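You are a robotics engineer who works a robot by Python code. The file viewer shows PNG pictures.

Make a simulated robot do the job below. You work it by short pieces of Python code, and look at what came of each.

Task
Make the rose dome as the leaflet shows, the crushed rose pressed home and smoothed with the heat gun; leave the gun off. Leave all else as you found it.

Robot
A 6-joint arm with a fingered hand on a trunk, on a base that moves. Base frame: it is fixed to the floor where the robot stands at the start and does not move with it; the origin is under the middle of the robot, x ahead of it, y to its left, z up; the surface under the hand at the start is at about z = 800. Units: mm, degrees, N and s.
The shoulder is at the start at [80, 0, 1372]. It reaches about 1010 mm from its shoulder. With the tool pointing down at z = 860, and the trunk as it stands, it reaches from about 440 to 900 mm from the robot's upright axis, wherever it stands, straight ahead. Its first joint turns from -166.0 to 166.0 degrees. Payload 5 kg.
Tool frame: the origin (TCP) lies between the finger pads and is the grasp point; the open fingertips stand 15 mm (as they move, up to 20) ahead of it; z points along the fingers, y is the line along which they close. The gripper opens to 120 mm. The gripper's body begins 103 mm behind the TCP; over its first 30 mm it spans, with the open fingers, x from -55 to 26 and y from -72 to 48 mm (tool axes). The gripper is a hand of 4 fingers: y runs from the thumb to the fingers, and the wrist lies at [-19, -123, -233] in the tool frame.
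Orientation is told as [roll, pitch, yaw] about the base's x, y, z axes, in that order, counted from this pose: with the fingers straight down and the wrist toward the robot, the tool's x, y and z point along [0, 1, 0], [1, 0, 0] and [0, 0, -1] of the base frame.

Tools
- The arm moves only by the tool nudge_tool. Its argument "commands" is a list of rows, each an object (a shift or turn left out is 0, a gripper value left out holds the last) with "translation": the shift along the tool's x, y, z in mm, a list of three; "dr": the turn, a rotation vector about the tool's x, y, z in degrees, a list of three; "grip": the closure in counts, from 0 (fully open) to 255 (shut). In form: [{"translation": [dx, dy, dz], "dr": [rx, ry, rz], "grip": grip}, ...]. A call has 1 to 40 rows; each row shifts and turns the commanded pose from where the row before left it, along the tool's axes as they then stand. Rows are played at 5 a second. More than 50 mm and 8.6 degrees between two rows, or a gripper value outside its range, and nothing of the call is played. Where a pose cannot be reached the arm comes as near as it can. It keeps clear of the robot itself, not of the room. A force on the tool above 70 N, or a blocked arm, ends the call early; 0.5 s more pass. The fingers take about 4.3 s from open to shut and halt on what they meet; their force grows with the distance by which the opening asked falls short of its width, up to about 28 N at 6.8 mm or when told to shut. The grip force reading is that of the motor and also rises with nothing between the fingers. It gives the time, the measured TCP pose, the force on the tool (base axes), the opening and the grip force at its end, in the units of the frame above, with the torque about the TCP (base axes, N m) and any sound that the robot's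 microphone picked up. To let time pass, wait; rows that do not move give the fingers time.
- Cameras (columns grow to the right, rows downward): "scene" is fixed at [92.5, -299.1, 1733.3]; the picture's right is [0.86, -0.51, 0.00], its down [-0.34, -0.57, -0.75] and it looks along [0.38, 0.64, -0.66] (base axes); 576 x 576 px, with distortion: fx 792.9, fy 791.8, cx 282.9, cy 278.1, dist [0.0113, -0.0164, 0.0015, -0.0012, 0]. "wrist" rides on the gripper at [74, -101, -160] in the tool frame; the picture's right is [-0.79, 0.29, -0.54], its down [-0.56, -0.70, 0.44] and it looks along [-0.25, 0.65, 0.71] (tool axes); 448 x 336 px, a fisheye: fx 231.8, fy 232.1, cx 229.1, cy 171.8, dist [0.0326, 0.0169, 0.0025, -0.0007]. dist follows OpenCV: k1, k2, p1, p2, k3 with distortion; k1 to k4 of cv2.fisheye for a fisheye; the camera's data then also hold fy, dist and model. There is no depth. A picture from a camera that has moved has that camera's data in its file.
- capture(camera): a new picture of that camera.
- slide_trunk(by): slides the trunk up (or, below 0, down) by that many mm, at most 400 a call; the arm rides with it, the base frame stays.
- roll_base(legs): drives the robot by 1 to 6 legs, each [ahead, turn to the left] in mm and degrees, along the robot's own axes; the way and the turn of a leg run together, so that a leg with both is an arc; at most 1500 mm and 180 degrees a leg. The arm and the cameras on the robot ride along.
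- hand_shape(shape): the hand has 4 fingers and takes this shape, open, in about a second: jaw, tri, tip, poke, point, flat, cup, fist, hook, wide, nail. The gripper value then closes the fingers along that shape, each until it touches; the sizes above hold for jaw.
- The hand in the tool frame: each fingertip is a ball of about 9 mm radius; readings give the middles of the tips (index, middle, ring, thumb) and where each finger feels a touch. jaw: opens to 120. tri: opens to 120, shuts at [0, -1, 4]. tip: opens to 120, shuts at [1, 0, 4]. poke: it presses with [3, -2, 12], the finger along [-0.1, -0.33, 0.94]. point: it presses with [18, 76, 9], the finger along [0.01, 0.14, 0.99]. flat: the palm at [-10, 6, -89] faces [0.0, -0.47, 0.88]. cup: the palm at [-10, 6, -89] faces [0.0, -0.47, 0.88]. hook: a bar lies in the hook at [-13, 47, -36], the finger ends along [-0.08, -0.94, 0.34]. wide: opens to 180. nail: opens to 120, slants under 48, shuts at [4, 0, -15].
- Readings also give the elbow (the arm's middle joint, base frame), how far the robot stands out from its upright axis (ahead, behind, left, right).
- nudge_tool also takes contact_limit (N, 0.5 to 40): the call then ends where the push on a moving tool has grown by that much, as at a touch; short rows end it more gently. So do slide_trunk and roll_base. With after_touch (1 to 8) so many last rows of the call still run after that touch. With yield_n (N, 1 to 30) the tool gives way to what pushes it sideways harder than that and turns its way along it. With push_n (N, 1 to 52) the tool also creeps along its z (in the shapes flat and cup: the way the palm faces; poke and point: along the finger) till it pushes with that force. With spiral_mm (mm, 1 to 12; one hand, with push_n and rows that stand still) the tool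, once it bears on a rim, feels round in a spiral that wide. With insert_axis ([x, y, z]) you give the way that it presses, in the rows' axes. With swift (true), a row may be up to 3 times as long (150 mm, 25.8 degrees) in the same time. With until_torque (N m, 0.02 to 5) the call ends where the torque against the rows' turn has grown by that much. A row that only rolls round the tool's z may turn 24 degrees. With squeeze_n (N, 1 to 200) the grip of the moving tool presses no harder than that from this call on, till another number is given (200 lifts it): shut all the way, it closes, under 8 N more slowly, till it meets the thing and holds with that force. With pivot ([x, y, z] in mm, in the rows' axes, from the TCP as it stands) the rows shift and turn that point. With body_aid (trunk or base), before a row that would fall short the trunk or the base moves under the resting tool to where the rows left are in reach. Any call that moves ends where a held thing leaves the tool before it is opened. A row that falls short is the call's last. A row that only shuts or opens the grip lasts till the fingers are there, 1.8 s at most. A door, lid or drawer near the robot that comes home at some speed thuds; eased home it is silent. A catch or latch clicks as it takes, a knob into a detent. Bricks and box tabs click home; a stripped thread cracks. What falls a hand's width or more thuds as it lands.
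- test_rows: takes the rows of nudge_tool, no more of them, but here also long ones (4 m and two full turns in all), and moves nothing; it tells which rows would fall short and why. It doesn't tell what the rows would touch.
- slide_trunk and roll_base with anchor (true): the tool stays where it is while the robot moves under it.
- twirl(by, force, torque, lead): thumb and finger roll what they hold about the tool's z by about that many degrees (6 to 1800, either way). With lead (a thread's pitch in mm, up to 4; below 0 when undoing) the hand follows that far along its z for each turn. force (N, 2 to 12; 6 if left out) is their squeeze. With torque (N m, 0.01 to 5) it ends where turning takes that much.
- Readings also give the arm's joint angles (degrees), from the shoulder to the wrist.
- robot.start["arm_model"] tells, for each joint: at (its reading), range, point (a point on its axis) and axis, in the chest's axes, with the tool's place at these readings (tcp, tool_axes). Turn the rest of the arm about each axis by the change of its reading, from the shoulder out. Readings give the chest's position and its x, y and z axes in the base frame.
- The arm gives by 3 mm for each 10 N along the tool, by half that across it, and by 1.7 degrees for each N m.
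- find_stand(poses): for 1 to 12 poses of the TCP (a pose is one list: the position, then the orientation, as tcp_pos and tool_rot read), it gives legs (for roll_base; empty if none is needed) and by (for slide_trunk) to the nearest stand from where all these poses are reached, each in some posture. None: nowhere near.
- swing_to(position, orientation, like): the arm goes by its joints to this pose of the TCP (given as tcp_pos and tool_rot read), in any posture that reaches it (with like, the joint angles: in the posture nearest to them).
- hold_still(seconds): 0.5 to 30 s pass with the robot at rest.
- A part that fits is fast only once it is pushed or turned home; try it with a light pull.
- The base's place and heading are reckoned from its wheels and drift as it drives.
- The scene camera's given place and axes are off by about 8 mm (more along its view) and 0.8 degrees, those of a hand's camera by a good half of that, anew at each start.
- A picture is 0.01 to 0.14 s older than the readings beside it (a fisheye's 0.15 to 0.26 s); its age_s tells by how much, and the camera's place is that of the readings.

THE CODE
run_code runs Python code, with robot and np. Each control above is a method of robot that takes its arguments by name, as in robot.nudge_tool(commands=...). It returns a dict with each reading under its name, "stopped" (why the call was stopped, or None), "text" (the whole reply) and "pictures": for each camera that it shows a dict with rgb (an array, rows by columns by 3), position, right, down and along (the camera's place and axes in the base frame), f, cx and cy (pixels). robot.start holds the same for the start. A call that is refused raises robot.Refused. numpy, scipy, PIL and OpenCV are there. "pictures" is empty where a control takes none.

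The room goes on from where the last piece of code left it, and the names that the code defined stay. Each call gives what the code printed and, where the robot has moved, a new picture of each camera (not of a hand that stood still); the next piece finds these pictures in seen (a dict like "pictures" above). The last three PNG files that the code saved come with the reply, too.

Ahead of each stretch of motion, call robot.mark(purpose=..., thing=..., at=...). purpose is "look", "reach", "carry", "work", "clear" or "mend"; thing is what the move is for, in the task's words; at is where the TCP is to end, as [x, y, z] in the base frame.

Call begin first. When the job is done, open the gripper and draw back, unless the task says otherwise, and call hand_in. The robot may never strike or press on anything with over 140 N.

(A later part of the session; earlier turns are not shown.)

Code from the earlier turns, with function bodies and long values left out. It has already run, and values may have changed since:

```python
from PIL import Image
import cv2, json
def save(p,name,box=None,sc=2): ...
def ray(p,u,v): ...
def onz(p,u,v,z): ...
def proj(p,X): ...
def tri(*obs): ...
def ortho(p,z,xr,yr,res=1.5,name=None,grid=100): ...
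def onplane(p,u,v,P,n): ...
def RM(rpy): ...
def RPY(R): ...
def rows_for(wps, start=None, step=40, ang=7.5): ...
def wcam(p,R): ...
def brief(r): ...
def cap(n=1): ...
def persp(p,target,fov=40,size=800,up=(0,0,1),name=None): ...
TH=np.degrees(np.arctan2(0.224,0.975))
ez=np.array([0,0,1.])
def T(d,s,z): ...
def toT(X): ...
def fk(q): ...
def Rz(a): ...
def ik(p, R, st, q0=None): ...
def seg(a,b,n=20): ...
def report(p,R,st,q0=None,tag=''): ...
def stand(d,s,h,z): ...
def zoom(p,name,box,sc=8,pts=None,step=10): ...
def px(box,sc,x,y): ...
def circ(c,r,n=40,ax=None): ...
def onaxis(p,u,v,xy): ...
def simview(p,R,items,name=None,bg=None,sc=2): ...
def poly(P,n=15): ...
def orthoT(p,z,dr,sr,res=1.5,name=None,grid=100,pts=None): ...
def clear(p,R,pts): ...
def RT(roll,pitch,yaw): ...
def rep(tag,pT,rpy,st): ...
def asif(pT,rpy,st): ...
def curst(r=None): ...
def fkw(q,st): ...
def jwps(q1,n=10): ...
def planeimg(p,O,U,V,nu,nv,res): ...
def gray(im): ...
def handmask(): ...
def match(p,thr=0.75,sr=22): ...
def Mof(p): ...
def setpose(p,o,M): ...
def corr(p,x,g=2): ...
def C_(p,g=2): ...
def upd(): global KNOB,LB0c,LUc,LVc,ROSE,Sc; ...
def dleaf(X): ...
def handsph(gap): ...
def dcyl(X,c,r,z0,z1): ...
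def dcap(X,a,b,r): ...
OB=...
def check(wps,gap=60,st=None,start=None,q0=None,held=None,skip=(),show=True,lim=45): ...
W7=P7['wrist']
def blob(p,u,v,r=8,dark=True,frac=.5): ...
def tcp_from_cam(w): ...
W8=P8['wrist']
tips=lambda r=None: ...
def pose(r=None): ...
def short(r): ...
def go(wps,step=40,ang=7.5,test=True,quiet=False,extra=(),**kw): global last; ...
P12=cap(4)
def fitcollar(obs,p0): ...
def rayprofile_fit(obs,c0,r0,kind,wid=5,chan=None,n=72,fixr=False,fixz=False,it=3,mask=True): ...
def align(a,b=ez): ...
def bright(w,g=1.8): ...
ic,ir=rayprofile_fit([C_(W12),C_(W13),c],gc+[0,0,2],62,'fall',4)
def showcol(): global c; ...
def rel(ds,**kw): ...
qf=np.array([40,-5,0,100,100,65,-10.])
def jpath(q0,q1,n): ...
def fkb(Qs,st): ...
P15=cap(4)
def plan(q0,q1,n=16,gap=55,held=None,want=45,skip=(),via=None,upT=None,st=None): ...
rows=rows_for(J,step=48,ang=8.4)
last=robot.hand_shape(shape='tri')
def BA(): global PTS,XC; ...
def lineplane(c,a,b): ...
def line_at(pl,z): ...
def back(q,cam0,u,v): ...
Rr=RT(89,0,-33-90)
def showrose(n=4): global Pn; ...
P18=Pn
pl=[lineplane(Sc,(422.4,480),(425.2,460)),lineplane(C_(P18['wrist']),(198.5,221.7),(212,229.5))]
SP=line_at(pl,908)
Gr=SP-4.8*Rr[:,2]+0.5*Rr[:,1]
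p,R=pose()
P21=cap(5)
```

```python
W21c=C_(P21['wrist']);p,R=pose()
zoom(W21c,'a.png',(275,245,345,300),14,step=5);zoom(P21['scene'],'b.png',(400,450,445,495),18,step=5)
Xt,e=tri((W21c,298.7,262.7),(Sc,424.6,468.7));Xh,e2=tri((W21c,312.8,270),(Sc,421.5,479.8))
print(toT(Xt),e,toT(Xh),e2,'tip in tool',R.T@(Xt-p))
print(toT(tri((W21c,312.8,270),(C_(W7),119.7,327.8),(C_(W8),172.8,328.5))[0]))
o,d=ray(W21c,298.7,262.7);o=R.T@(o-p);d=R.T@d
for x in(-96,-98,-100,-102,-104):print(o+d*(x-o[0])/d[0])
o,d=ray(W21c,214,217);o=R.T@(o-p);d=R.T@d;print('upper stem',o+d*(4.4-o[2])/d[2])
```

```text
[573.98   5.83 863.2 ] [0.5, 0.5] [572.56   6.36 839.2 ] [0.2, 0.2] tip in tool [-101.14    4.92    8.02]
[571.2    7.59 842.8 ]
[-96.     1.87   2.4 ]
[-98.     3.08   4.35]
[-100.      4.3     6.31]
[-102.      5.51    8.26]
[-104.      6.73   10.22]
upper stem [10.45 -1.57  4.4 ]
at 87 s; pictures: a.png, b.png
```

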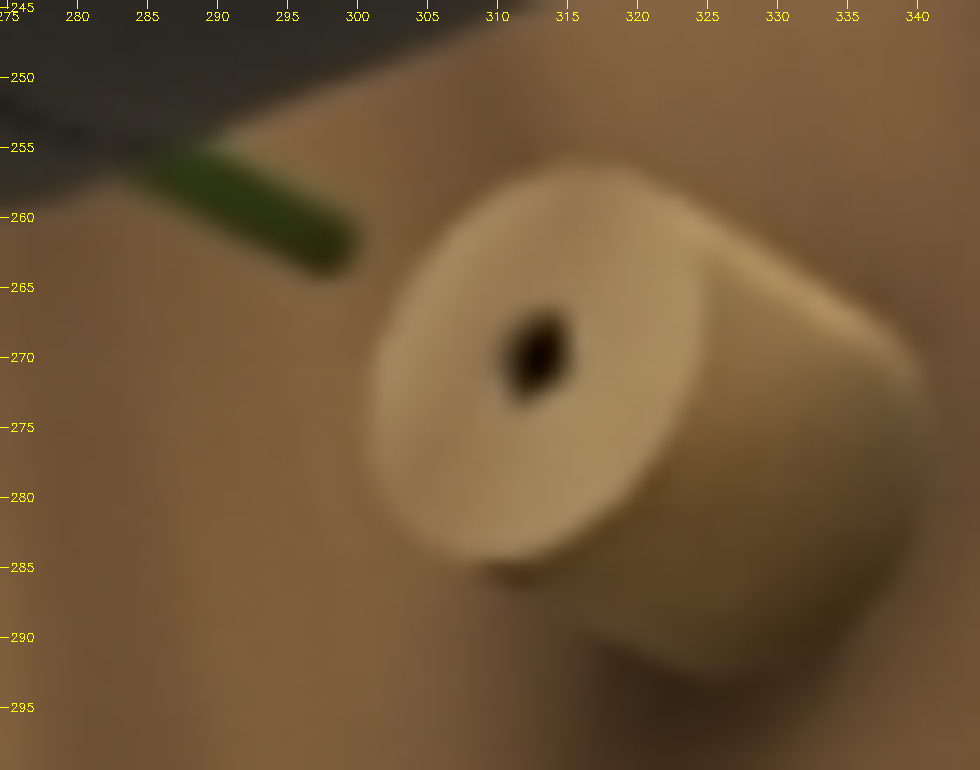

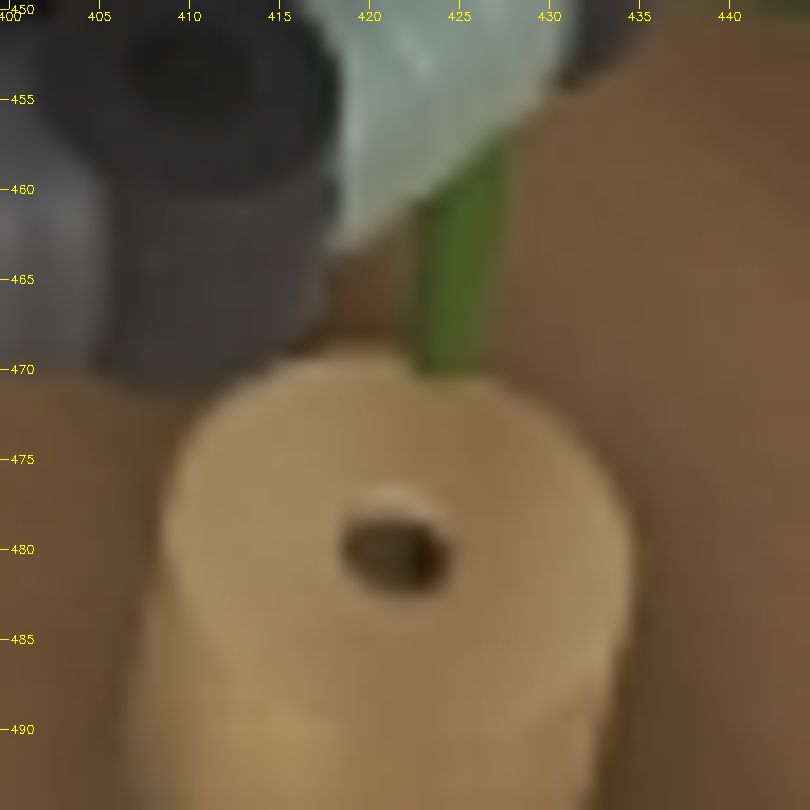

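```python
o,d=ray(W21c,298.3,262.0);o=R.T@(o-p);d=R.T@d;tipT=o+d*(-100.7-o[0])/d[0];upT=np.array([10.4,-1.6,4.4])-tipT;upT/=np.linalg.norm(upT);print(tipT,upT)
heldR=np.array([np.r_[tipT+upT*k,4] for k in(0,25,50)]+[np.r_[tipT+upT*80,40],np.r_[tipT+upT*150,42]])
OB.pop('bloom')
GA,GB=T(596,525,828),T(570,740,835)
OB['gun']=lambda X:dcap(X,GA,GB,24)
POST=T(870.3,536.2,851)
st=curst();q0=np.array(last['joint angles'])
def Rup(psi): Ra=RT(90,0,psi-90);return align(Ra@upT)@Ra
for psi in(3,-3,-8):
    Ri=Rup(psi);print(psi,RPY(Ri)-[0,0,TH]);E=POST+[0,0,190]-Ri@tipT;q1,e,_=ik(E,Ri,st,qf)
    check([(E-[0,0,170],Ri),(E-[0,0,218],Ri)],st=st[:3]+[st[3]-170],start=(E,Ri),q0=q1,gap=5,lim=70)
Ri=Rup(-3);E=POST+[0,0,190]-Ri@tipT;q1,e,_=ik(E,Ri,st,qf)
via=ik(T(700,250,1220),Rup(-25),st,qf)[0]
J=plan(q0,q1,n=16,gap=5,held=heldR,via=via,upT=upT,want=40);check(J,gap=5,held=heldR,lim=60)
print([round(np.degrees(np.arccos((b@upT)[2]))) for a,b in J])
rows=rows_for(J,step=35,ang=6);print(len(rows),robot.test_rows(commands=rows)['text'])
```

```text
[-100.7     5.72    7.76] [ 1.   -0.07 -0.03]
3 [ 88.27   3.77 -87.06]
[866. 535. 972.] q [-7. 28. 65. 95. 69. -2.] err 0 {'leaflet': (23, 'palm'), 'gun': (68, 'fore')}
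[866. 535. 924.] q [-7. 29. 55. 91. 68.  7.] err 0 {'leaflet': (50, 'fore'), 'table': (61, 'finger'), 'gun': (25, 'fore')}
-3 [ 88.27   3.77 -93.06]
[866. 536. 972.] q [-8. 33. 57. 94. 76.  1.] err 0 {'leaflet': (33, 'palm')}
[866. 536. 924.] q [-8. 35. 45. 91. 76. 12.] err 0 {'leaflet': (64, 'fore'), 'table': (61, 'finger'), 'gun': (31, 'fore')}
-8 [ 88.27   3.77 -98.06]
[866. 536. 972.] q [-9. 37. 49. 93. 82.  6.] err 0 {'leaflet': (40, 'palm')}
[866. 536. 924.] q [-9. 41. 33. 91. 81. 18.] err 0 {'table': (61, 'finger'), 'gun': (39, 'fore')}
[579.  36. 989.] q [38. -8. 85. 85. 62. 15.] err 0 {'leaflet': (56, 'held')}
[ 586.   59. 1016.] q [33. -8. 91. 90. 68.  9.] err 0 {'leaflet': (45, 'held')}
[ 594.   84. 1047.] q [28. -8. 96. 93. 74.  3.] err 0 {'leaflet': (40, 'held')}
[ 605.  112. 1079.] q [ 23.  -6. 100.  94.  80.  -2.] err 0 {'leaflet': (38, 'held')}
[ 618.  141. 1111.] q [ 18.  -4. 103.  95.  85.  -7.] err 0 {'leaflet': (41, 'held')}
[ 632.  173. 1141.] q [ 14.  -1. 105.  94.  89. -12.] err 0 {'leaflet': (44, 'held')}
[ 647.  206. 1169.] q [ 10.   2. 106.  93.  92. -16.] err 0 {'leaflet': (44, 'held')}
[ 665.  239. 1192.] q [  6.   6. 105.  92.  94. -19.] err 0 {'leaflet': (39, 'held')}
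[ 686.  275. 1208.] q [  3.  10. 103.  92.  95. -20.] err 0 {'leaflet': (37, 'held')}
[ 711.  311. 1211.] q [  0.  13.  99.  92.  95. -20.] err 0 {'leaflet': (37, 'held')}
[ 737.  348. 1205.] q [ -2.  16.  94.  93.  93. -18.] err 0 {'leaflet': (43, 'held')}
[ 765.  386. 1196.] q [ -4.  19.  88.  93.  91. -15.] err 0 {'leaflet': (58, 'held')}
[ 792.  423. 1184.] q [ -5.  23.  81.  94.  88. -11.] err 0 {'leaflet': (59, 'finger')}
[ 818.  461. 1171.] q [-6. 26. 73. 94. 85. -7.] err 0 {'leaflet': (47, 'finger')}
[ 843.  499. 1157.] q [-7. 29. 65. 94. 81. -3.] err 0 {'leaflet': (40, 'palm')}
[ 866.  536. 1142.] q [-8. 33. 57. 94. 76.  1.] err 0 {'leaflet': (41, 'palm')}
code61:16: RuntimeWarning: invalid value encountered in arccos
  print([round(np.degrees(np.arccos((b@upT)[2]))) for a,b in J])
Traceback (most recent call last):
  File "code61", line 16, in <module>
    print([round(np.degrees(np.arccos((b@upT)[2]))) for a,b in J])
           ~~~~~^^^^^^^^^^^^^^^^^^^^^^^^^^^^^^^^^^^
ValueError: cannot convert float NaN to integer
at 87 s; pictures: none, as the robot has not moved
```

```python
Ri=Rup(-6);E=POST+[0,0,200]-Ri@tipT;q1,e,_=ik(E,Ri,st,qf)
J=plan(q0,q1,n=16,gap=5,held=heldR,via=via,upT=upT,want=42)
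print([round(np.degrees(np.arccos(min(1,(b@upT)[2])))) for a,b in J])
r=go(J,step=30,ang=6)
P22=cap(4)
last=robot.slide_trunk(by=-170);short(last)
P23=cap(5)
def showpost(P,name='a.png',box=(270,225,360,315),sc=10):
    c=C_(P['wrist']);p,R=tcp_from_cam(P['wrist'])
    zoom(bright(c,1.5),name,box,sc,pts=np.vstack([[p+R@tipT],circ(POST,8.6,24),circ(POST,15,30)]),step=10)
save(P22['wrist'],'a.png',sc=2.2);showpost(P23,'b.png')
```

```text
[2, 1, 0, 0, 0, 0, 0, 0, 0, 0, 0, 0, 0, 0, 0, 0]
time_s: 94.1 | tcp_pos: [723.9, 716.2, 1153.0] | tool_rot: [88.4, 3.6, -82.9] | force: [0.1, -1.3, -1.2] | wrist_torque: [0.0, -0.05, 0.03] | finger_gap: 0.9 | grip_force: 8.5 | fingertips: [[11.9, 8.9, 5.0], [-12.4, 10.1, 4.5], [-33.3, -4.0, -77.7], [0.5, -10.2, 3.1]] | touch: [[13.1, 2.0, 5.2], [-11.7, 4.0, 3.7], -, [1.0, -3.2, 4.3]] | joint angles: [-8.9, 35.1, 0.0, 54.2, 93.4, 79.4, 2.0]
  T [ 864.1   537.67 1150.32] [ 88.26   3.69 -96.03]
time_s: 96.7 | tcp_pos: [724.6, 715.0, 983.2] | tool_rot: [88.4, 3.6, -82.9] | force: [-0.5, 0.1, -0.2] | wrist_torque: [-0.03, 0.01, 0.0] | finger_gap: 0.1 | grip_force: 8.9 | fingertips: [[11.9, 8.9, 5.0], [-12.4, 10.1, 4.5], [-33.3, -4.0, -77.7], [0.1, -10.8, 4.4]] | touch: [[14.5, 1.1, 5.0], [-11.7, 2.8, 3.7], -, [0.9, -2.7, 4.2]] | joint angles: [-8.9, 35.0, 0.0, 54.3, 93.4, 79.3, 2.0]
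  T [863.12 535.66 983.5 ] [ 88.34   3.77 -96.04]
at 97 s; pictures: scene, wrist, a.png, b.png
```

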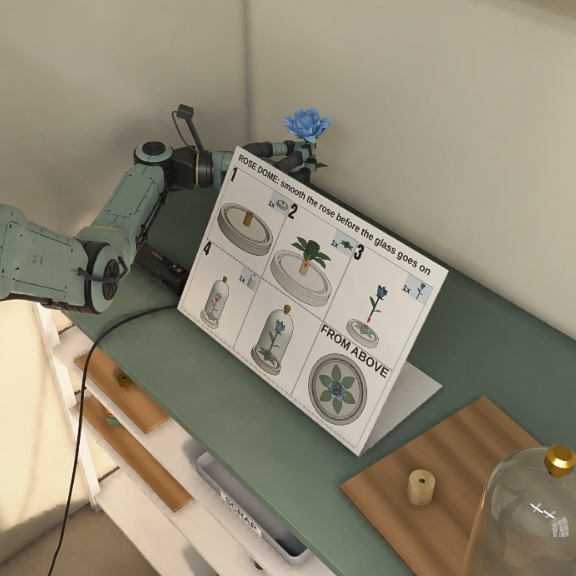

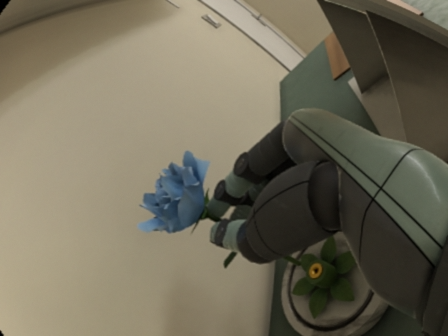

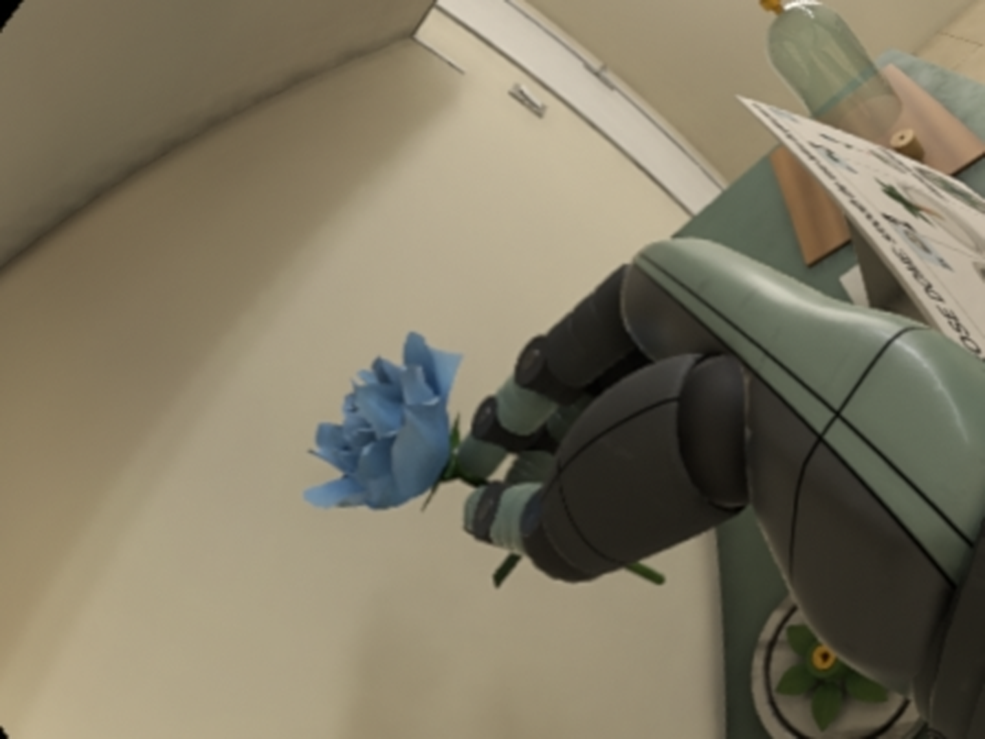

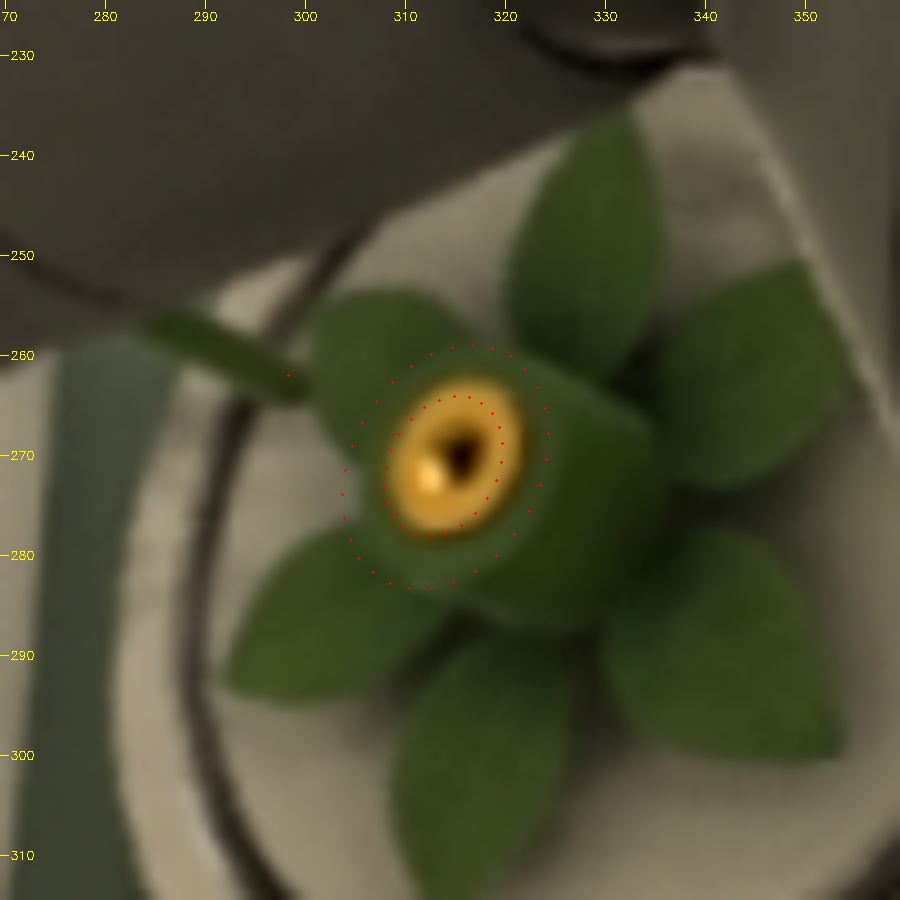

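```python
c=C_(P23['wrist']);p,R=tcp_from_cam(P23['wrist'])
def tip_from(c,p,R,uv):
    o,d=ray(c,*uv);o=R.T@(o-p);d=R.T@d;return o+d*(-100.7-o[0])/d[0]
tipT=tip_from(c,p,R,(299.2,263.0));print(tipT,toT(p+R@tipT))
X=onz(c,315,270,851);print('post',toT(X),'tri',toT(tri((c,315,270),(C_(P22['wrist']),374,298))[0]))
m=np.ones((336,448),np.uint8);cv2.fillPoly(m,[np.array([(275,270),(300,270),(350,285),(368,288),(400,335),(275,335)])],0);c['mask']=m
rayprofile_fit([c],ic,ir,'fall',4,fixr=True);rayprofile_fit([c],ic,ir,'fall',4,fixr=True,fixz=True)
dv=X+[0,0,5]-(p+R@tipT);print(toT(dv))
r=rel([dv],step=8,contact_limit=2)
P24=cap(6);showpost(P24,box=(275,240,325,290),sc=18)
```

```text
[-100.7     4.2     6.17] [866.61 537.75 882.61]
post [868.44 535.43 851.  ] tri [866.65 537.91 854.3 ]
circle [868.02 535.21 824.29] r 61.59 n 33 med 0.35
circle [867.72 535.24 824.65] r 61.59 n 33 med 0.34
[  1.82  -2.32 -26.61]
time_s: 98.1 | tcp_pos: [726.2, 713.6, 956.8] | tool_rot: [88.5, 3.6, -82.8] | force: [-0.3, 1.0, 0.9] | wrist_torque: [0.01, -0.02, 0.03] | finger_gap: 0.1 | grip_force: 8.4 | fingertips: [[11.9, 8.9, 5.0], [-12.4, 10.1, 4.5], [-33.3, -4.0, -77.7], [0.1, -10.8, 4.4]] | touch: [[13.5, 2.1, 5.2], [-12.0, 3.1, 3.2], -, [1.6, -2.5, 4.4]] | joint angles: [-8.6, 36.1, 0.0, 47.8, 92.3, 78.8, 7.6]
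  T [866.   534.54 955.42] [ 88.41   3.83 -95.84]
at 98 s; pictures: scene, wrist, a.png
```

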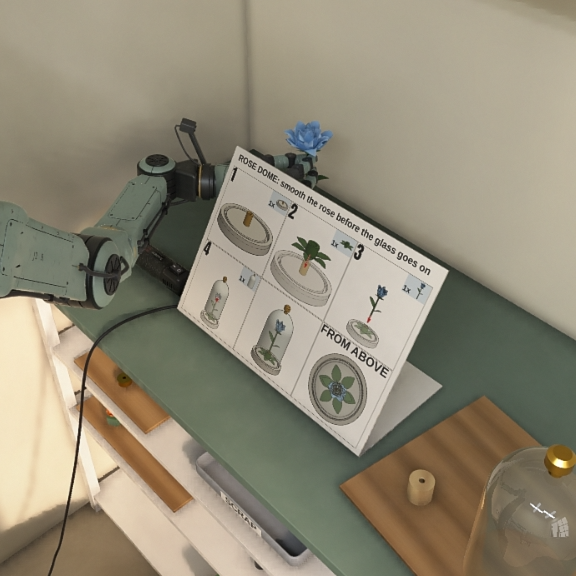

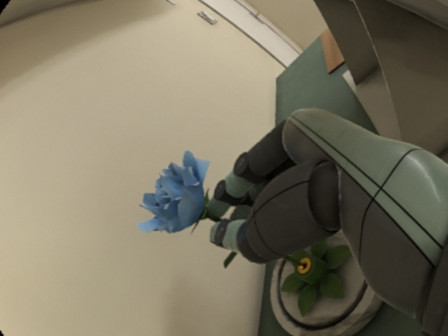

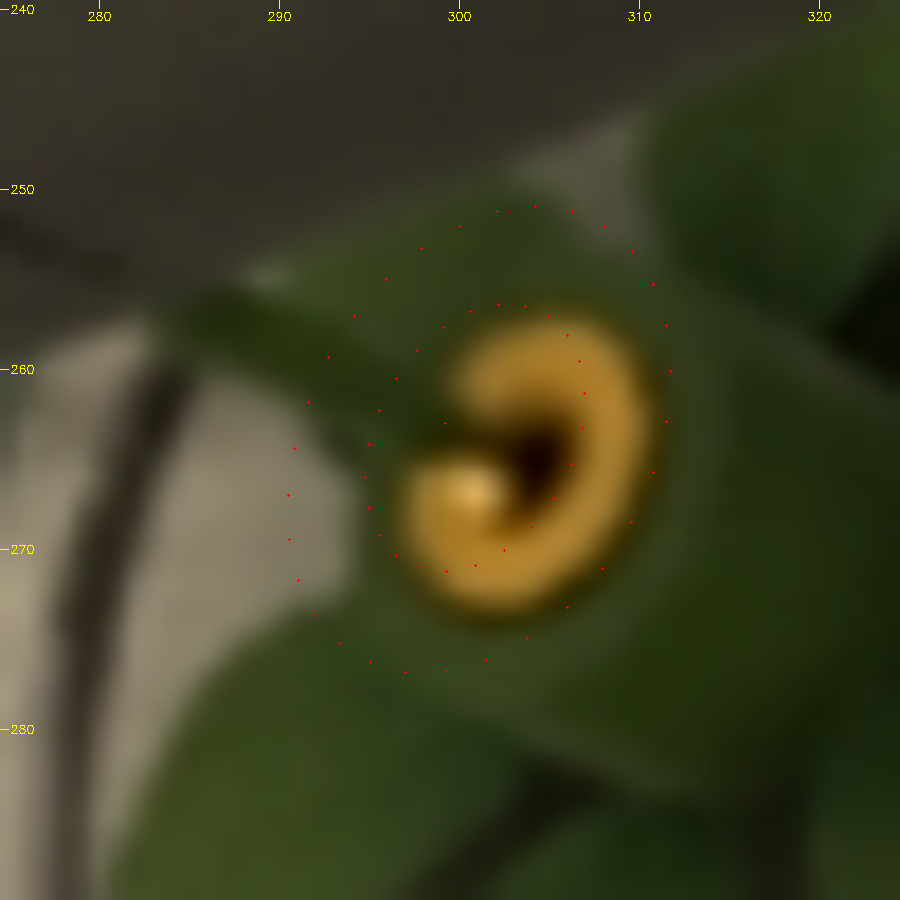

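```python
def depthcheck(P,uvpost,uvtip,polyg):
    c=C_(P['wrist']);p,R=tcp_from_cam(P['wrist'])
    m=np.ones((336,448),np.uint8);cv2.fillPoly(m,[np.array(g) for g in polyg],0);c['mask']=m
    cc,_=rayprofile_fit([c],ic-T(2,0,0),ir,'fall',4,fixr=True,n=160)
    tp=p+R@tip_from(c,p,R,uvtip);X=onaxis(c,*uvpost,cc[:2])
    print('post',toT(X),'post - tip',toT(X-tp),'with h=26.5',toT(onz(c,*uvpost,cc[2]+26.5)-tp));return c,cc
depthcheck(P23,(315,270),(299.2,263),[[(275,270),(300,270),(350,285),(368,288),(400,335),(275,335)],[(290,259),(300,251),(308,249),(298,259)]])
c,cc=depthcheck(P24,(303.5,265.2),(299.2,263),[[(262,265),(290,265),(340,275),(352,262),(400,335),(262,335)]])
zoom(bright(c,1.5),'a.png',(255,225,390,336),7.5,pts=circ(cc,ir,80))
```

```text
circle [868.27 535.11 823.72] r 61.59 n 76 med 0.26
post [868.48 535.4  850.94] post - tip [  1.87  -2.35 -31.67] with h=26.5 [  2.38  -2.72 -32.39]
circle [869.05 536.03 820.21] r 61.59 n 78 med 0.28
post [869.61 536.82 847.05] post - tip [-0.01  0.1  -7.48] with h=26.5 [ 0.26 -0.1  -7.82]
at 98 s; pictures: a.png
```

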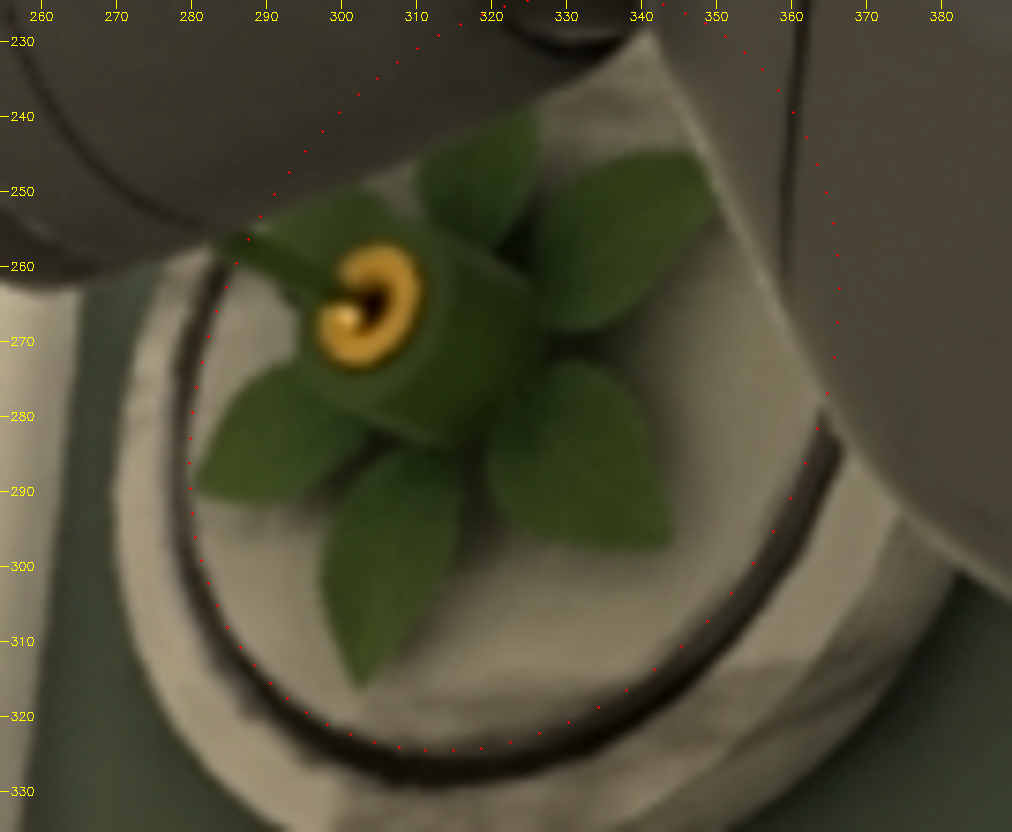

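```python
r=rel([T(-0.6,0.4,-3),T(0,0,-13)],step=2.2,contact_limit=2.5)
P25=cap(6);showpost(P25,box=(275,240,325,290),sc=18)
```

```text
time_s: 99.9 | tcp_pos: [725.4, 714.7, 948.8] | tool_rot: [88.4, 3.6, -82.8] | force: [-0.3, -0.9, 2.4] | wrist_torque: [-0.02, -0.05, -0.05] | finger_gap: 0.2 | grip_force: 10.0 | fingertips: [[12.2, 7.8, 5.5], [-11.6, 10.6, 3.9], [-33.3, -4.0, -77.7], [0.0, -9.4, 2.9]] | touch: [[12.2, 2.3, 5.1], [-12.4, 4.4, 3.4], -, [0.8, -3.1, 3.9]] | joint angles: [-8.7, 36.5, 0.0, 45.6, 92.0, 78.8, 9.2] | stopped in row 6: the force on the tool changed by as much as was asked; the commanded pose now lies on the row's line, as far along as the tool got
  T [865.83 534.89 948.48] [ 88.36   3.77 -95.98]
at 100 s; pictures: scene, wrist, a.png
```

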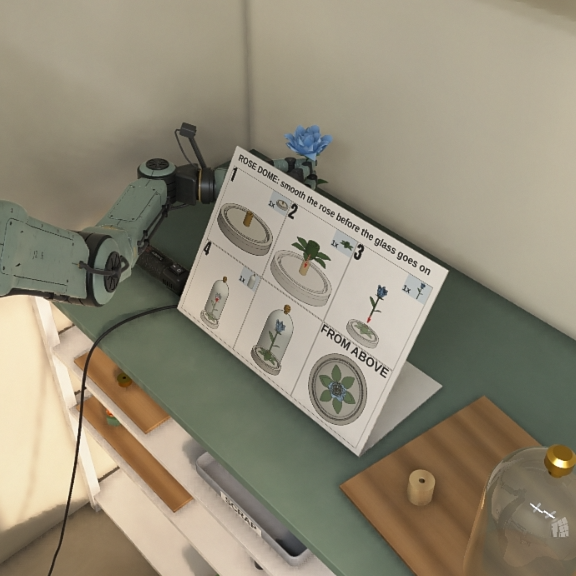

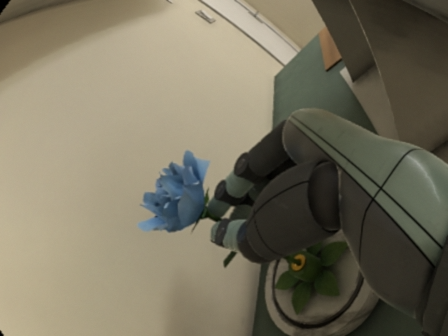

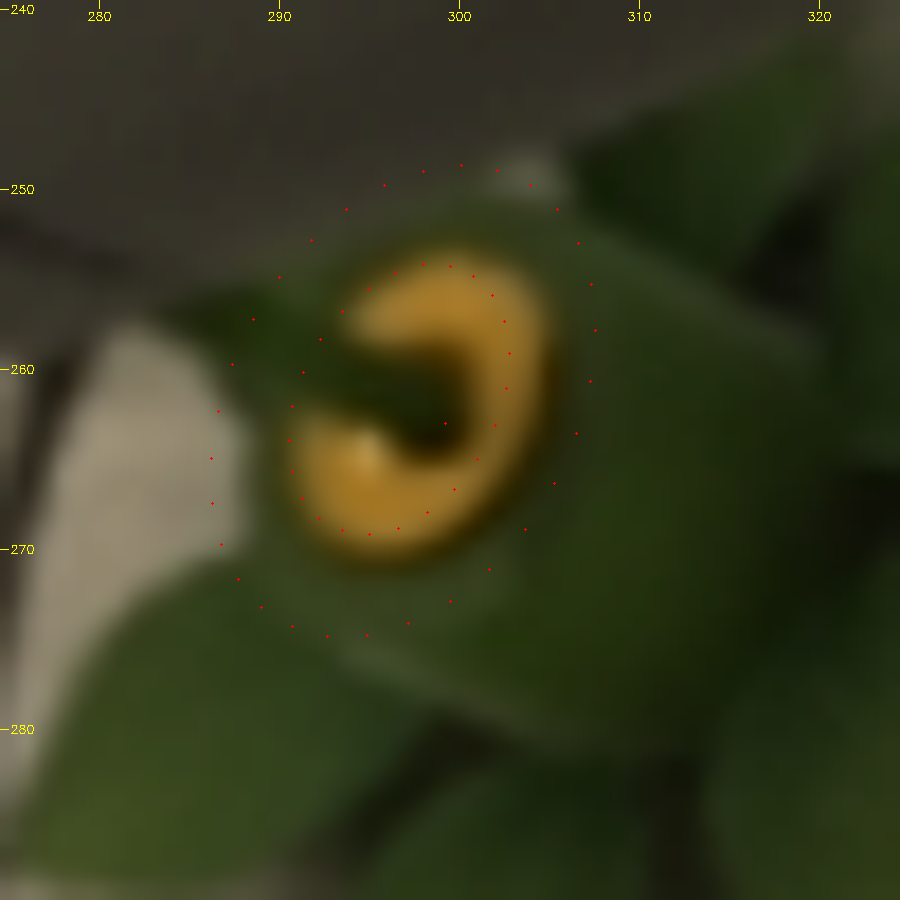

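```python
robot.mark(purpose='work',thing='crushed rose, pressed home',at=(pose()[0]-[0,0,22]).tolist())
r=rel([T(0.4,-0.5,-1),T(0,0,-8)],step=1.5,contact_limit=5)
P26=cap(6);showpost(P26,box=(275,240,325,290),sc=14)
zoom(P26['wrist'],'b.png',(130,140,260,280),5,step=20)
```

```text
time_s: 101.3 | tcp_pos: [725.2, 714.6, 948.5] | tool_rot: [88.4, 3.6, -82.8] | force: [0.2, -0.5, 2.6] | wrist_torque: [-0.04, -0.02, -0.01] | finger_gap: 0.7 | grip_force: 11.6 | fingertips: [[12.2, 7.8, 5.5], [-11.9, 9.8, 3.8], [-33.3, -4.0, -77.7], [0.0, -9.4, 2.9]] | touch: [[12.3, 1.5, 4.7], [-12.5, 4.0, 4.3], -, [1.6, -2.7, 4.8]] | joint angles: [-8.7, 36.5, 0.0, 45.5, 91.9, 78.8, 9.3] | stopped in row 5: the force on the tool changed by as much as was asked; the commanded pose now lies on the row's line, as far along as the tool got
  T [865.65 534.9  948.16] [ 88.38   3.75 -95.98]
at 101 s; pictures: scene, wrist, a.png, b.png
```

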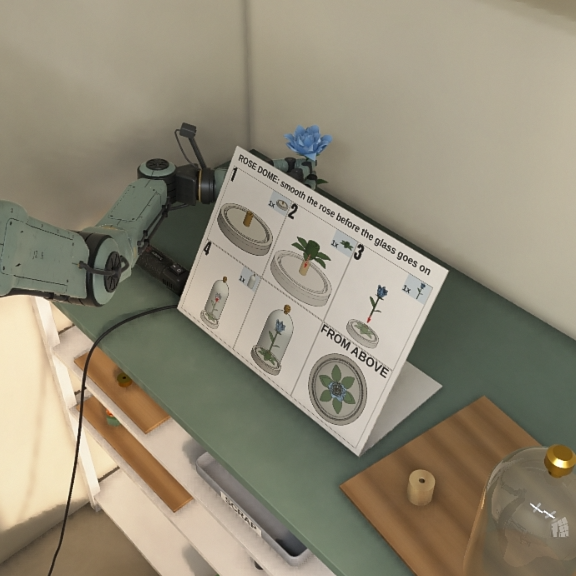

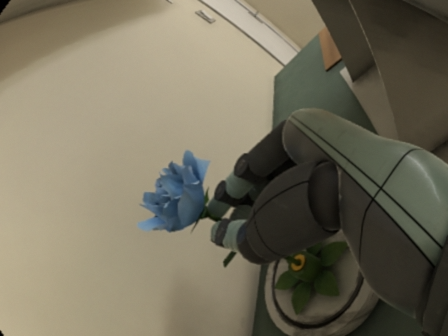

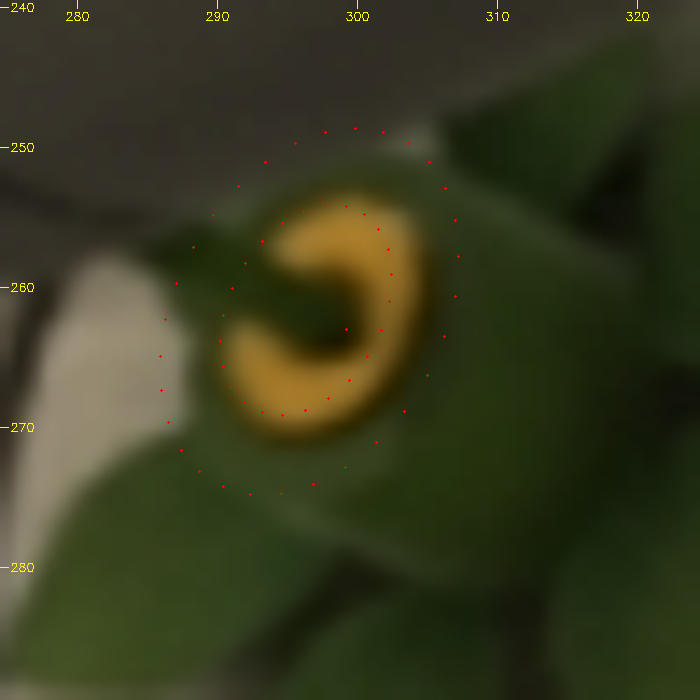

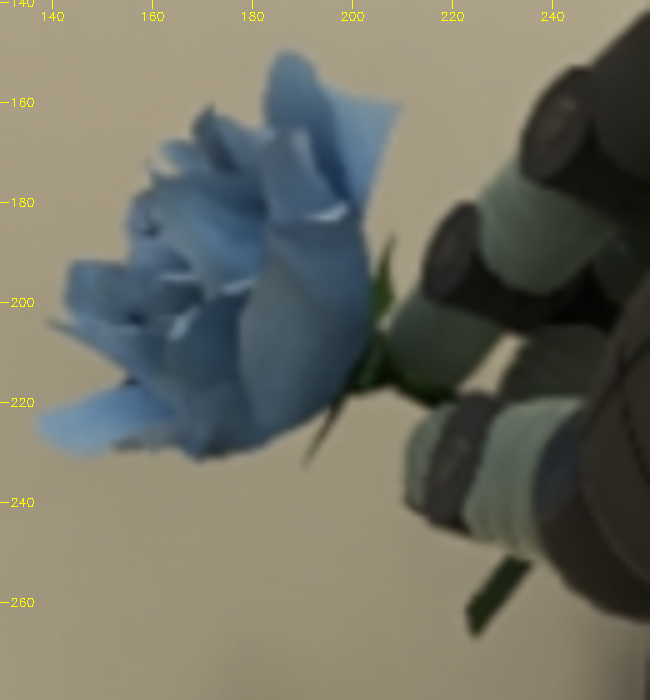

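```python
def topview(P,uv,z=None,h=13,res=.06):
    c=bright(C_(P['wrist']),1.5);X=onz(c,*uv,z or 849);t=toT(X)
    return orthoT(c,X[2],(t[0]-h,t[0]+h),(t[1]-h,t[1]+h),res,grid=0,pts=np.vstack([[X],circ(X,9,60),circ(X,3,30),circ(X,5,30)]))[:430,:430]
Image.fromarray(np.vstack([np.hstack([topview(P23,(315,270),851),topview(P24,(303.5,265.2),847)]),np.hstack([topview(P25,(297.6,261.8)),topview(P26,(297.5,262.1))])])).save('a.png')
Image.fromarray(np.hstack([topview(P12,(29.4,192.9),850),topview(P15,(107.5,224.6),850)])).save('b.png')
```

```text
at 101 s; pictures: a.png, b.png
```

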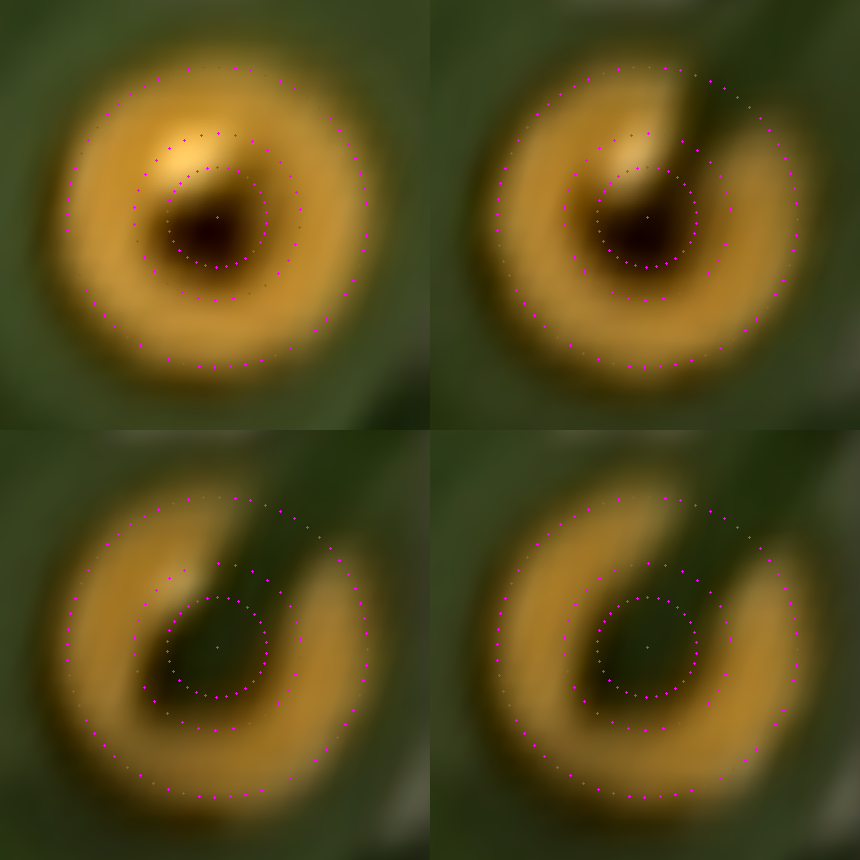

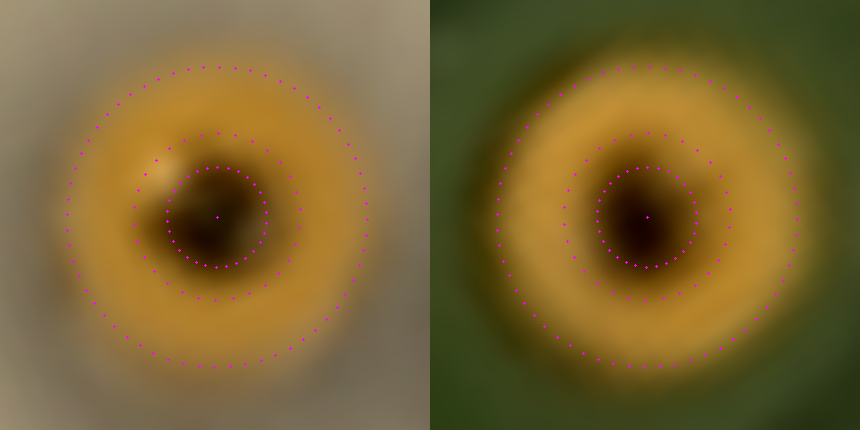

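```python
r=rel([T(0,0,2),T(1.9,-1.3,0)],step=2.5)
P27=cap(6);showpost(P27,box=(275,240,325,290),sc=14)
def ringc(P,u,v,r=12):
    im=P['wrist']['rgb'].astype(np.float32);w=cv2.resize((im[...,0]-im[...,2])[int(v)-r:int(v)+r+1,int(u)-r:int(u)+r+1],None,fx=8,fy=8,interpolation=cv2.INTER_CUBIC)
    m=(w>(w.max()*.5+np.median(w)*.5)*.9).astype(np.uint8);h=cv2.convexHull(np.argwhere(m)[:,::-1].astype(np.int32));(x,y),ax,an=cv2.fitEllipse(h)
    return int(u)-r+(x+.5)/8-.5,int(v)-r+(y+.5)/8-.5
for P,uv in((P23,(315,270)),(P24,(303,265)),(P25,(298,262)),(P26,(298,262)),(P27,(300,263))):print(ringc(P,*uv))
Image.fromarray(topview(P27,ringc(P27,300,263))).save('b.png')
```

```text
time_s: 102.1 | tcp_pos: [727.6, 714.1, 949.9] | tool_rot: [88.3, 3.5, -82.9] | force: [-0.6, 0.1, -0.1] | wrist_torque: [0.02, 0.0, 0.0] | finger_gap: 0.0 | grip_force: 8.7 | fingertips: [[11.4, 8.2, 5.4], [-11.0, 9.8, 4.0], [-33.3, -4.0, -77.7], [0.6, -11.6, 4.3]] | touch: [[12.8, 2.6, 5.4], [-11.7, 2.8, 3.6], -, [0.4, -2.7, 4.4]] | joint angles: [-8.5, 36.5, 0.0, 46.0, 92.1, 78.6, 8.9]
  T [866.75 532.78 948.76] [ 88.21   3.7  -96.  ]
(315.0287437438965, 270.28249645233154)
(303.8042402267456, 265.3452482223511)
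(297.78308868408203, 262.05866146087646)
(297.5983600616455, 262.11989402770996)
(297.95928382873535, 262.61377716064453)
at 102 s; pictures: scene, wrist, a.png, b.png
```

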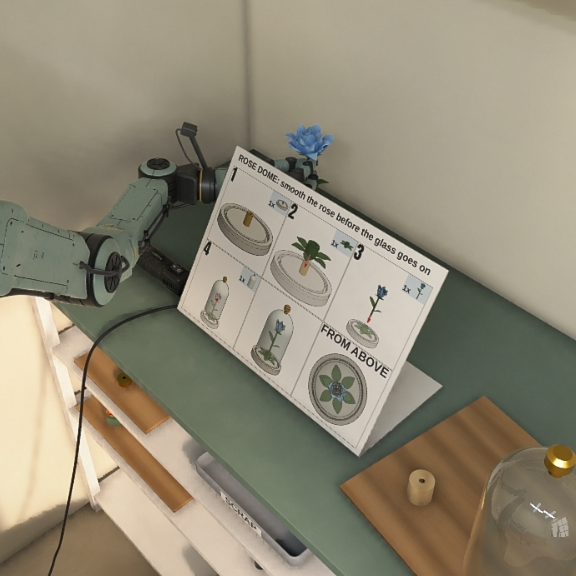

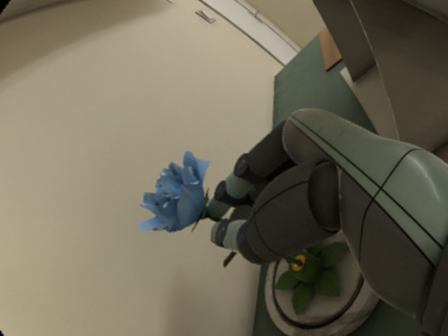

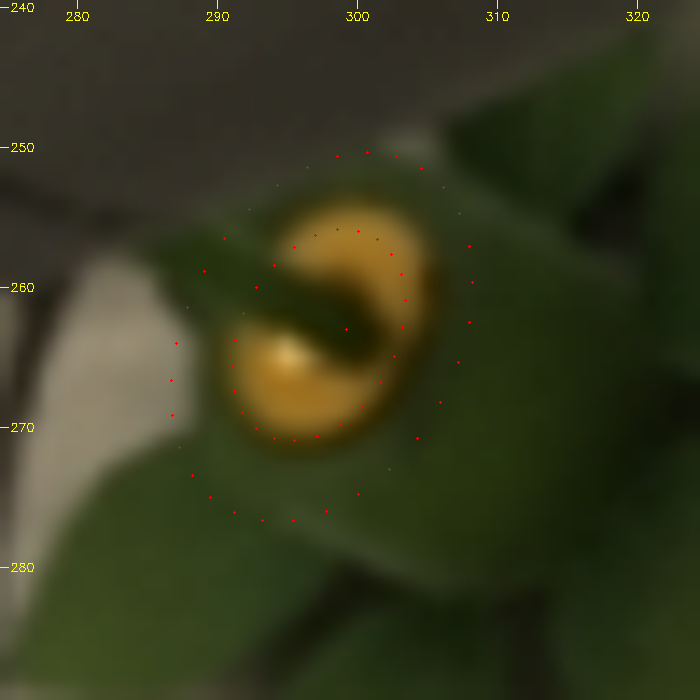

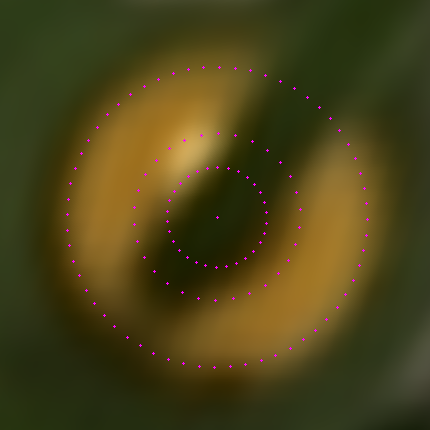

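```python
P27=cap(12)
def crop(P,box,sc,g=1.5):
    return np.array(Image.fromarray(bright(P['wrist'],g)['rgb']).crop(box).resize(((box[2]-box[0])*sc,(box[3]-box[1])*sc),Image.BICUBIC))
ims=[]
for P in(P22,P23,P24,P25,P26,P27):
    im=crop(P,(280,248,312,278),13)
    for u in range(285,312,5):
        for v in range(250,278,5):cv2.circle(im,(int((u+.5-280)*13),int((v+.5-248)*13)),2 if (u,v)==(300,265) else 1,(255,0,0),-1)
    ims.append(im)
Image.fromarray(np.vstack([np.hstack(ims[:3]),np.hstack(ims[3:])])).save('a.png')
def shift(Pa,Pb,box,ch=None):
    f=(lambda P:gray(P['wrist']['rgb'])) if ch is None else (lambda P:ch(P['wrist']['rgb'].astype(np.float32)))
    a=f(Pa)[box[1]:box[3],box[0]:box[2]];M=np.array([[1,0,box[0]],[0,1,box[1]]],np.float32)
    _,M=cv2.findTransformECC(a,f(Pb),M,cv2.MOTION_TRANSLATION,(3,100,1e-5),None,1);return M[:,2]-box[:2]
for P in(P24,P25,P26,P27):print('bloom',shift(P23,P,(135,145,212,235)),'leaf',shift(P23,P,(218,254,236,272)),'base',shift(P25,P,(275,285,350,334)))
```

```text
bloom [-0.02  0.01] leaf [-0.02 -0.02] base [5.61 1.45]
bloom [ 0.03 -0.59] leaf [-0.2  -0.62] base [0. 0.]
bloom [-0.16 -0.82] leaf [-0.33 -0.75] base [-0.18  0.08]
bloom [-0.07 -0.51] leaf [-0.37 -0.4 ] base [0.12 0.51]
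at 102 s; pictures: a.png
```

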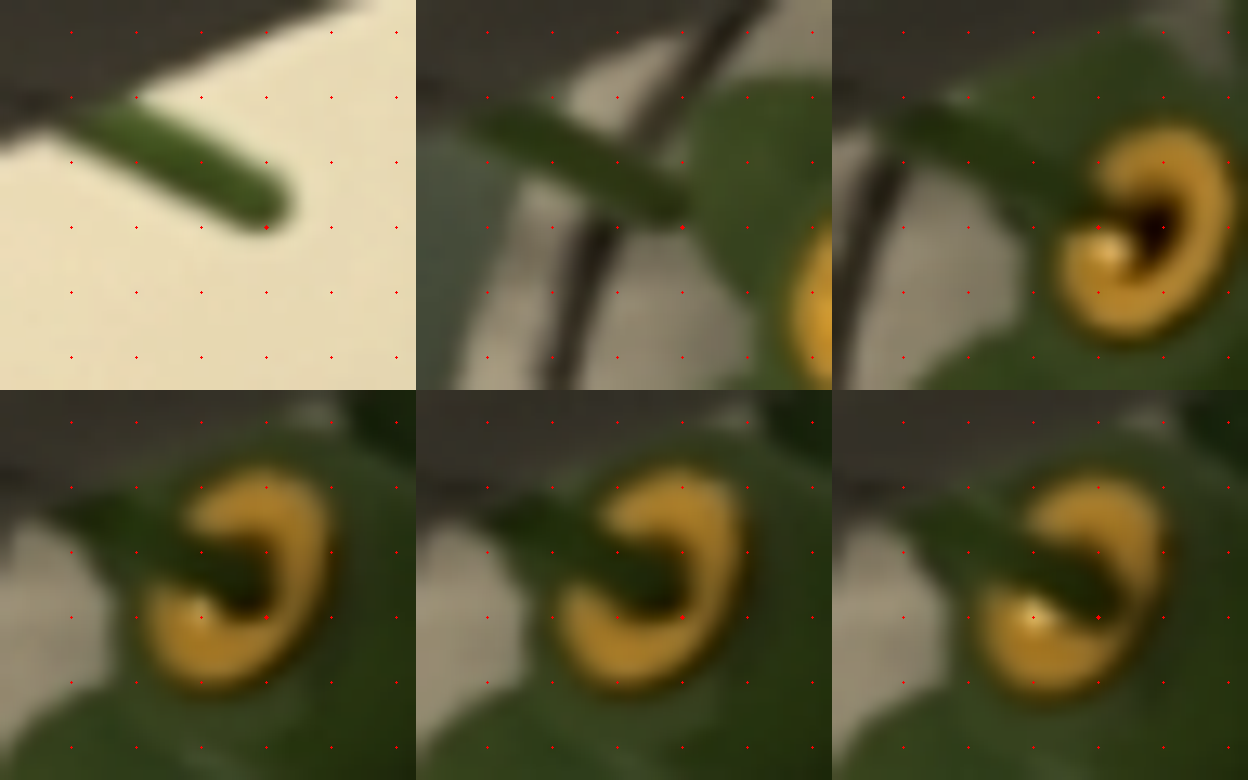

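```python
def sshift(Pa,Pb,box):
    a=gray(Pa['scene']['rgb'])[box[1]:box[3],box[0]:box[2]];M=np.array([[1,0,box[0]],[0,1,box[1]]],np.float32)
    _,M=cv2.findTransformECC(a,gray(Pb['scene']['rgb']),M,cv2.MOTION_TRANSLATION,(3,100,1e-5),None,1);return M[:,2]-box[:2]
for n,P in(('24',P24),('26',P26),('27',P27)):
    pa=tcp_from_cam(P25['wrist'])[0];pb=tcp_from_cam(P['wrist'])[0]
    print(n,'bloom',sshift(P25,P,(283,120,335,152)),'cam',sshift(P25,P,(175,120,198,145)),'pred',proj(Sc,pb)-proj(Sc,pa),'wrist bg: far',shift(P25,P,(215,5,300,70)),'gusset',shift(P25,P,(345,20,420,100)))
c=C_(P27['wrist'])
for d in(T(1,0,0),T(0,1,0),ez):print('per mm of hand',proj(c,POST-d)-proj(c,POST),proj(Sc,POST+[0,0,130]+d)-proj(Sc,POST+[0,0,130]))
for P,uv in((P25,(297.78,262.06)),(P26,(297.6,262.12)),(P27,(297.96,262.6))):depthcheck(P,uv,(299.7,263.3),[[(255,265),(285,265),(335,275),(348,258),(400,335),(255,335)]])
```

```text
24 bloom [ 0.25 -4.41] cam [-0.04 -4.32] pred [[ 0.24 -3.2 ]] wrist bg: far [1.81 1.51] gusset [3.5  3.61]
26 bloom [-0.19 -0.04] cam [-0.03  0.19] pred [[-0.08  0.19]] wrist bg: far [-0.01  0.04] gusset [-0.07  0.08]
27 bloom [ 1.32 -0.43] cam [ 0.99 -0.42] pred [[1.18 0.15]] wrist bg: far [ 0.15 -0.02] gusset [0.5  0.23]
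per mm of hand [[ 0.72 -0.25]] [[ 0.41 -0.21]]
per mm of hand [[ 0.02 -0.84]] [[-0.39 -0.22]]
per mm of hand [[0.59 0.29]] [[ 0.01 -0.48]]
circle [869.04 536.   823.2 ] r 61.59 n 78 med 0.29
post [869.48 536.61 849.88] post - tip [ 0.87 -0.96  2.23] with h=26.5 [ 1.02 -1.07  2.05]
circle [869.22 535.95 822.69] r 61.59 n 78 med 0.24
post [869.64 536.54 849.47] post - tip [ 1.19 -1.01  2.15] with h=26.5 [ 1.43 -1.18  1.87]
circle [870.   534.32 822.69] r 61.59 n 78 med 0.30
post [870.34 534.8  849.55] post - tip [ 1.1  -0.59  1.64] with h=26.5 [ 1.4  -0.8   1.28]
at 102 s; pictures: none, as the robot has not moved
```

```python
def edge_u(P,v0,v1,u0,u1):
    g=gray(P['wrist']['rgb'])[v0:v1,u0:u1];d=-np.diff(g,axis=1);d=np.maximum(0,d-d.max(1,keepdims=True)*.2);return ((d*np.arange(d.shape[1])).sum(1)/d.sum(1)).mean()+u0+.5
for n,P in(('23',P23),('24',P24),('25',P25),('26',P26),('27',P27)):
    e=edge_u(P,322,335,250,280);print(n,'wall edge %.2f'%e,'upper %.2f'%edge_u(P,90,110,265,290))
Image.fromarray(np.hstack([crop(P,(250,235,390,336),5) for P in(P26,P27)])).save('a.png')
d=(gray(P27['wrist']['rgb'])-gray(P26['wrist']['rgb']))*6+128;save(np.clip(d,0,255).astype(np.uint8),'b.png',sc=2.5)
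```

```text
23 wall edge 267.68 upper 279.67
24 wall edge 257.66 upper 275.25
25 wall edge 252.35 upper 273.05
26 wall edge 252.20 upper 273.04
27 wall edge 252.34 upper 273.07
at 102 s; pictures: a.png, b.png
```

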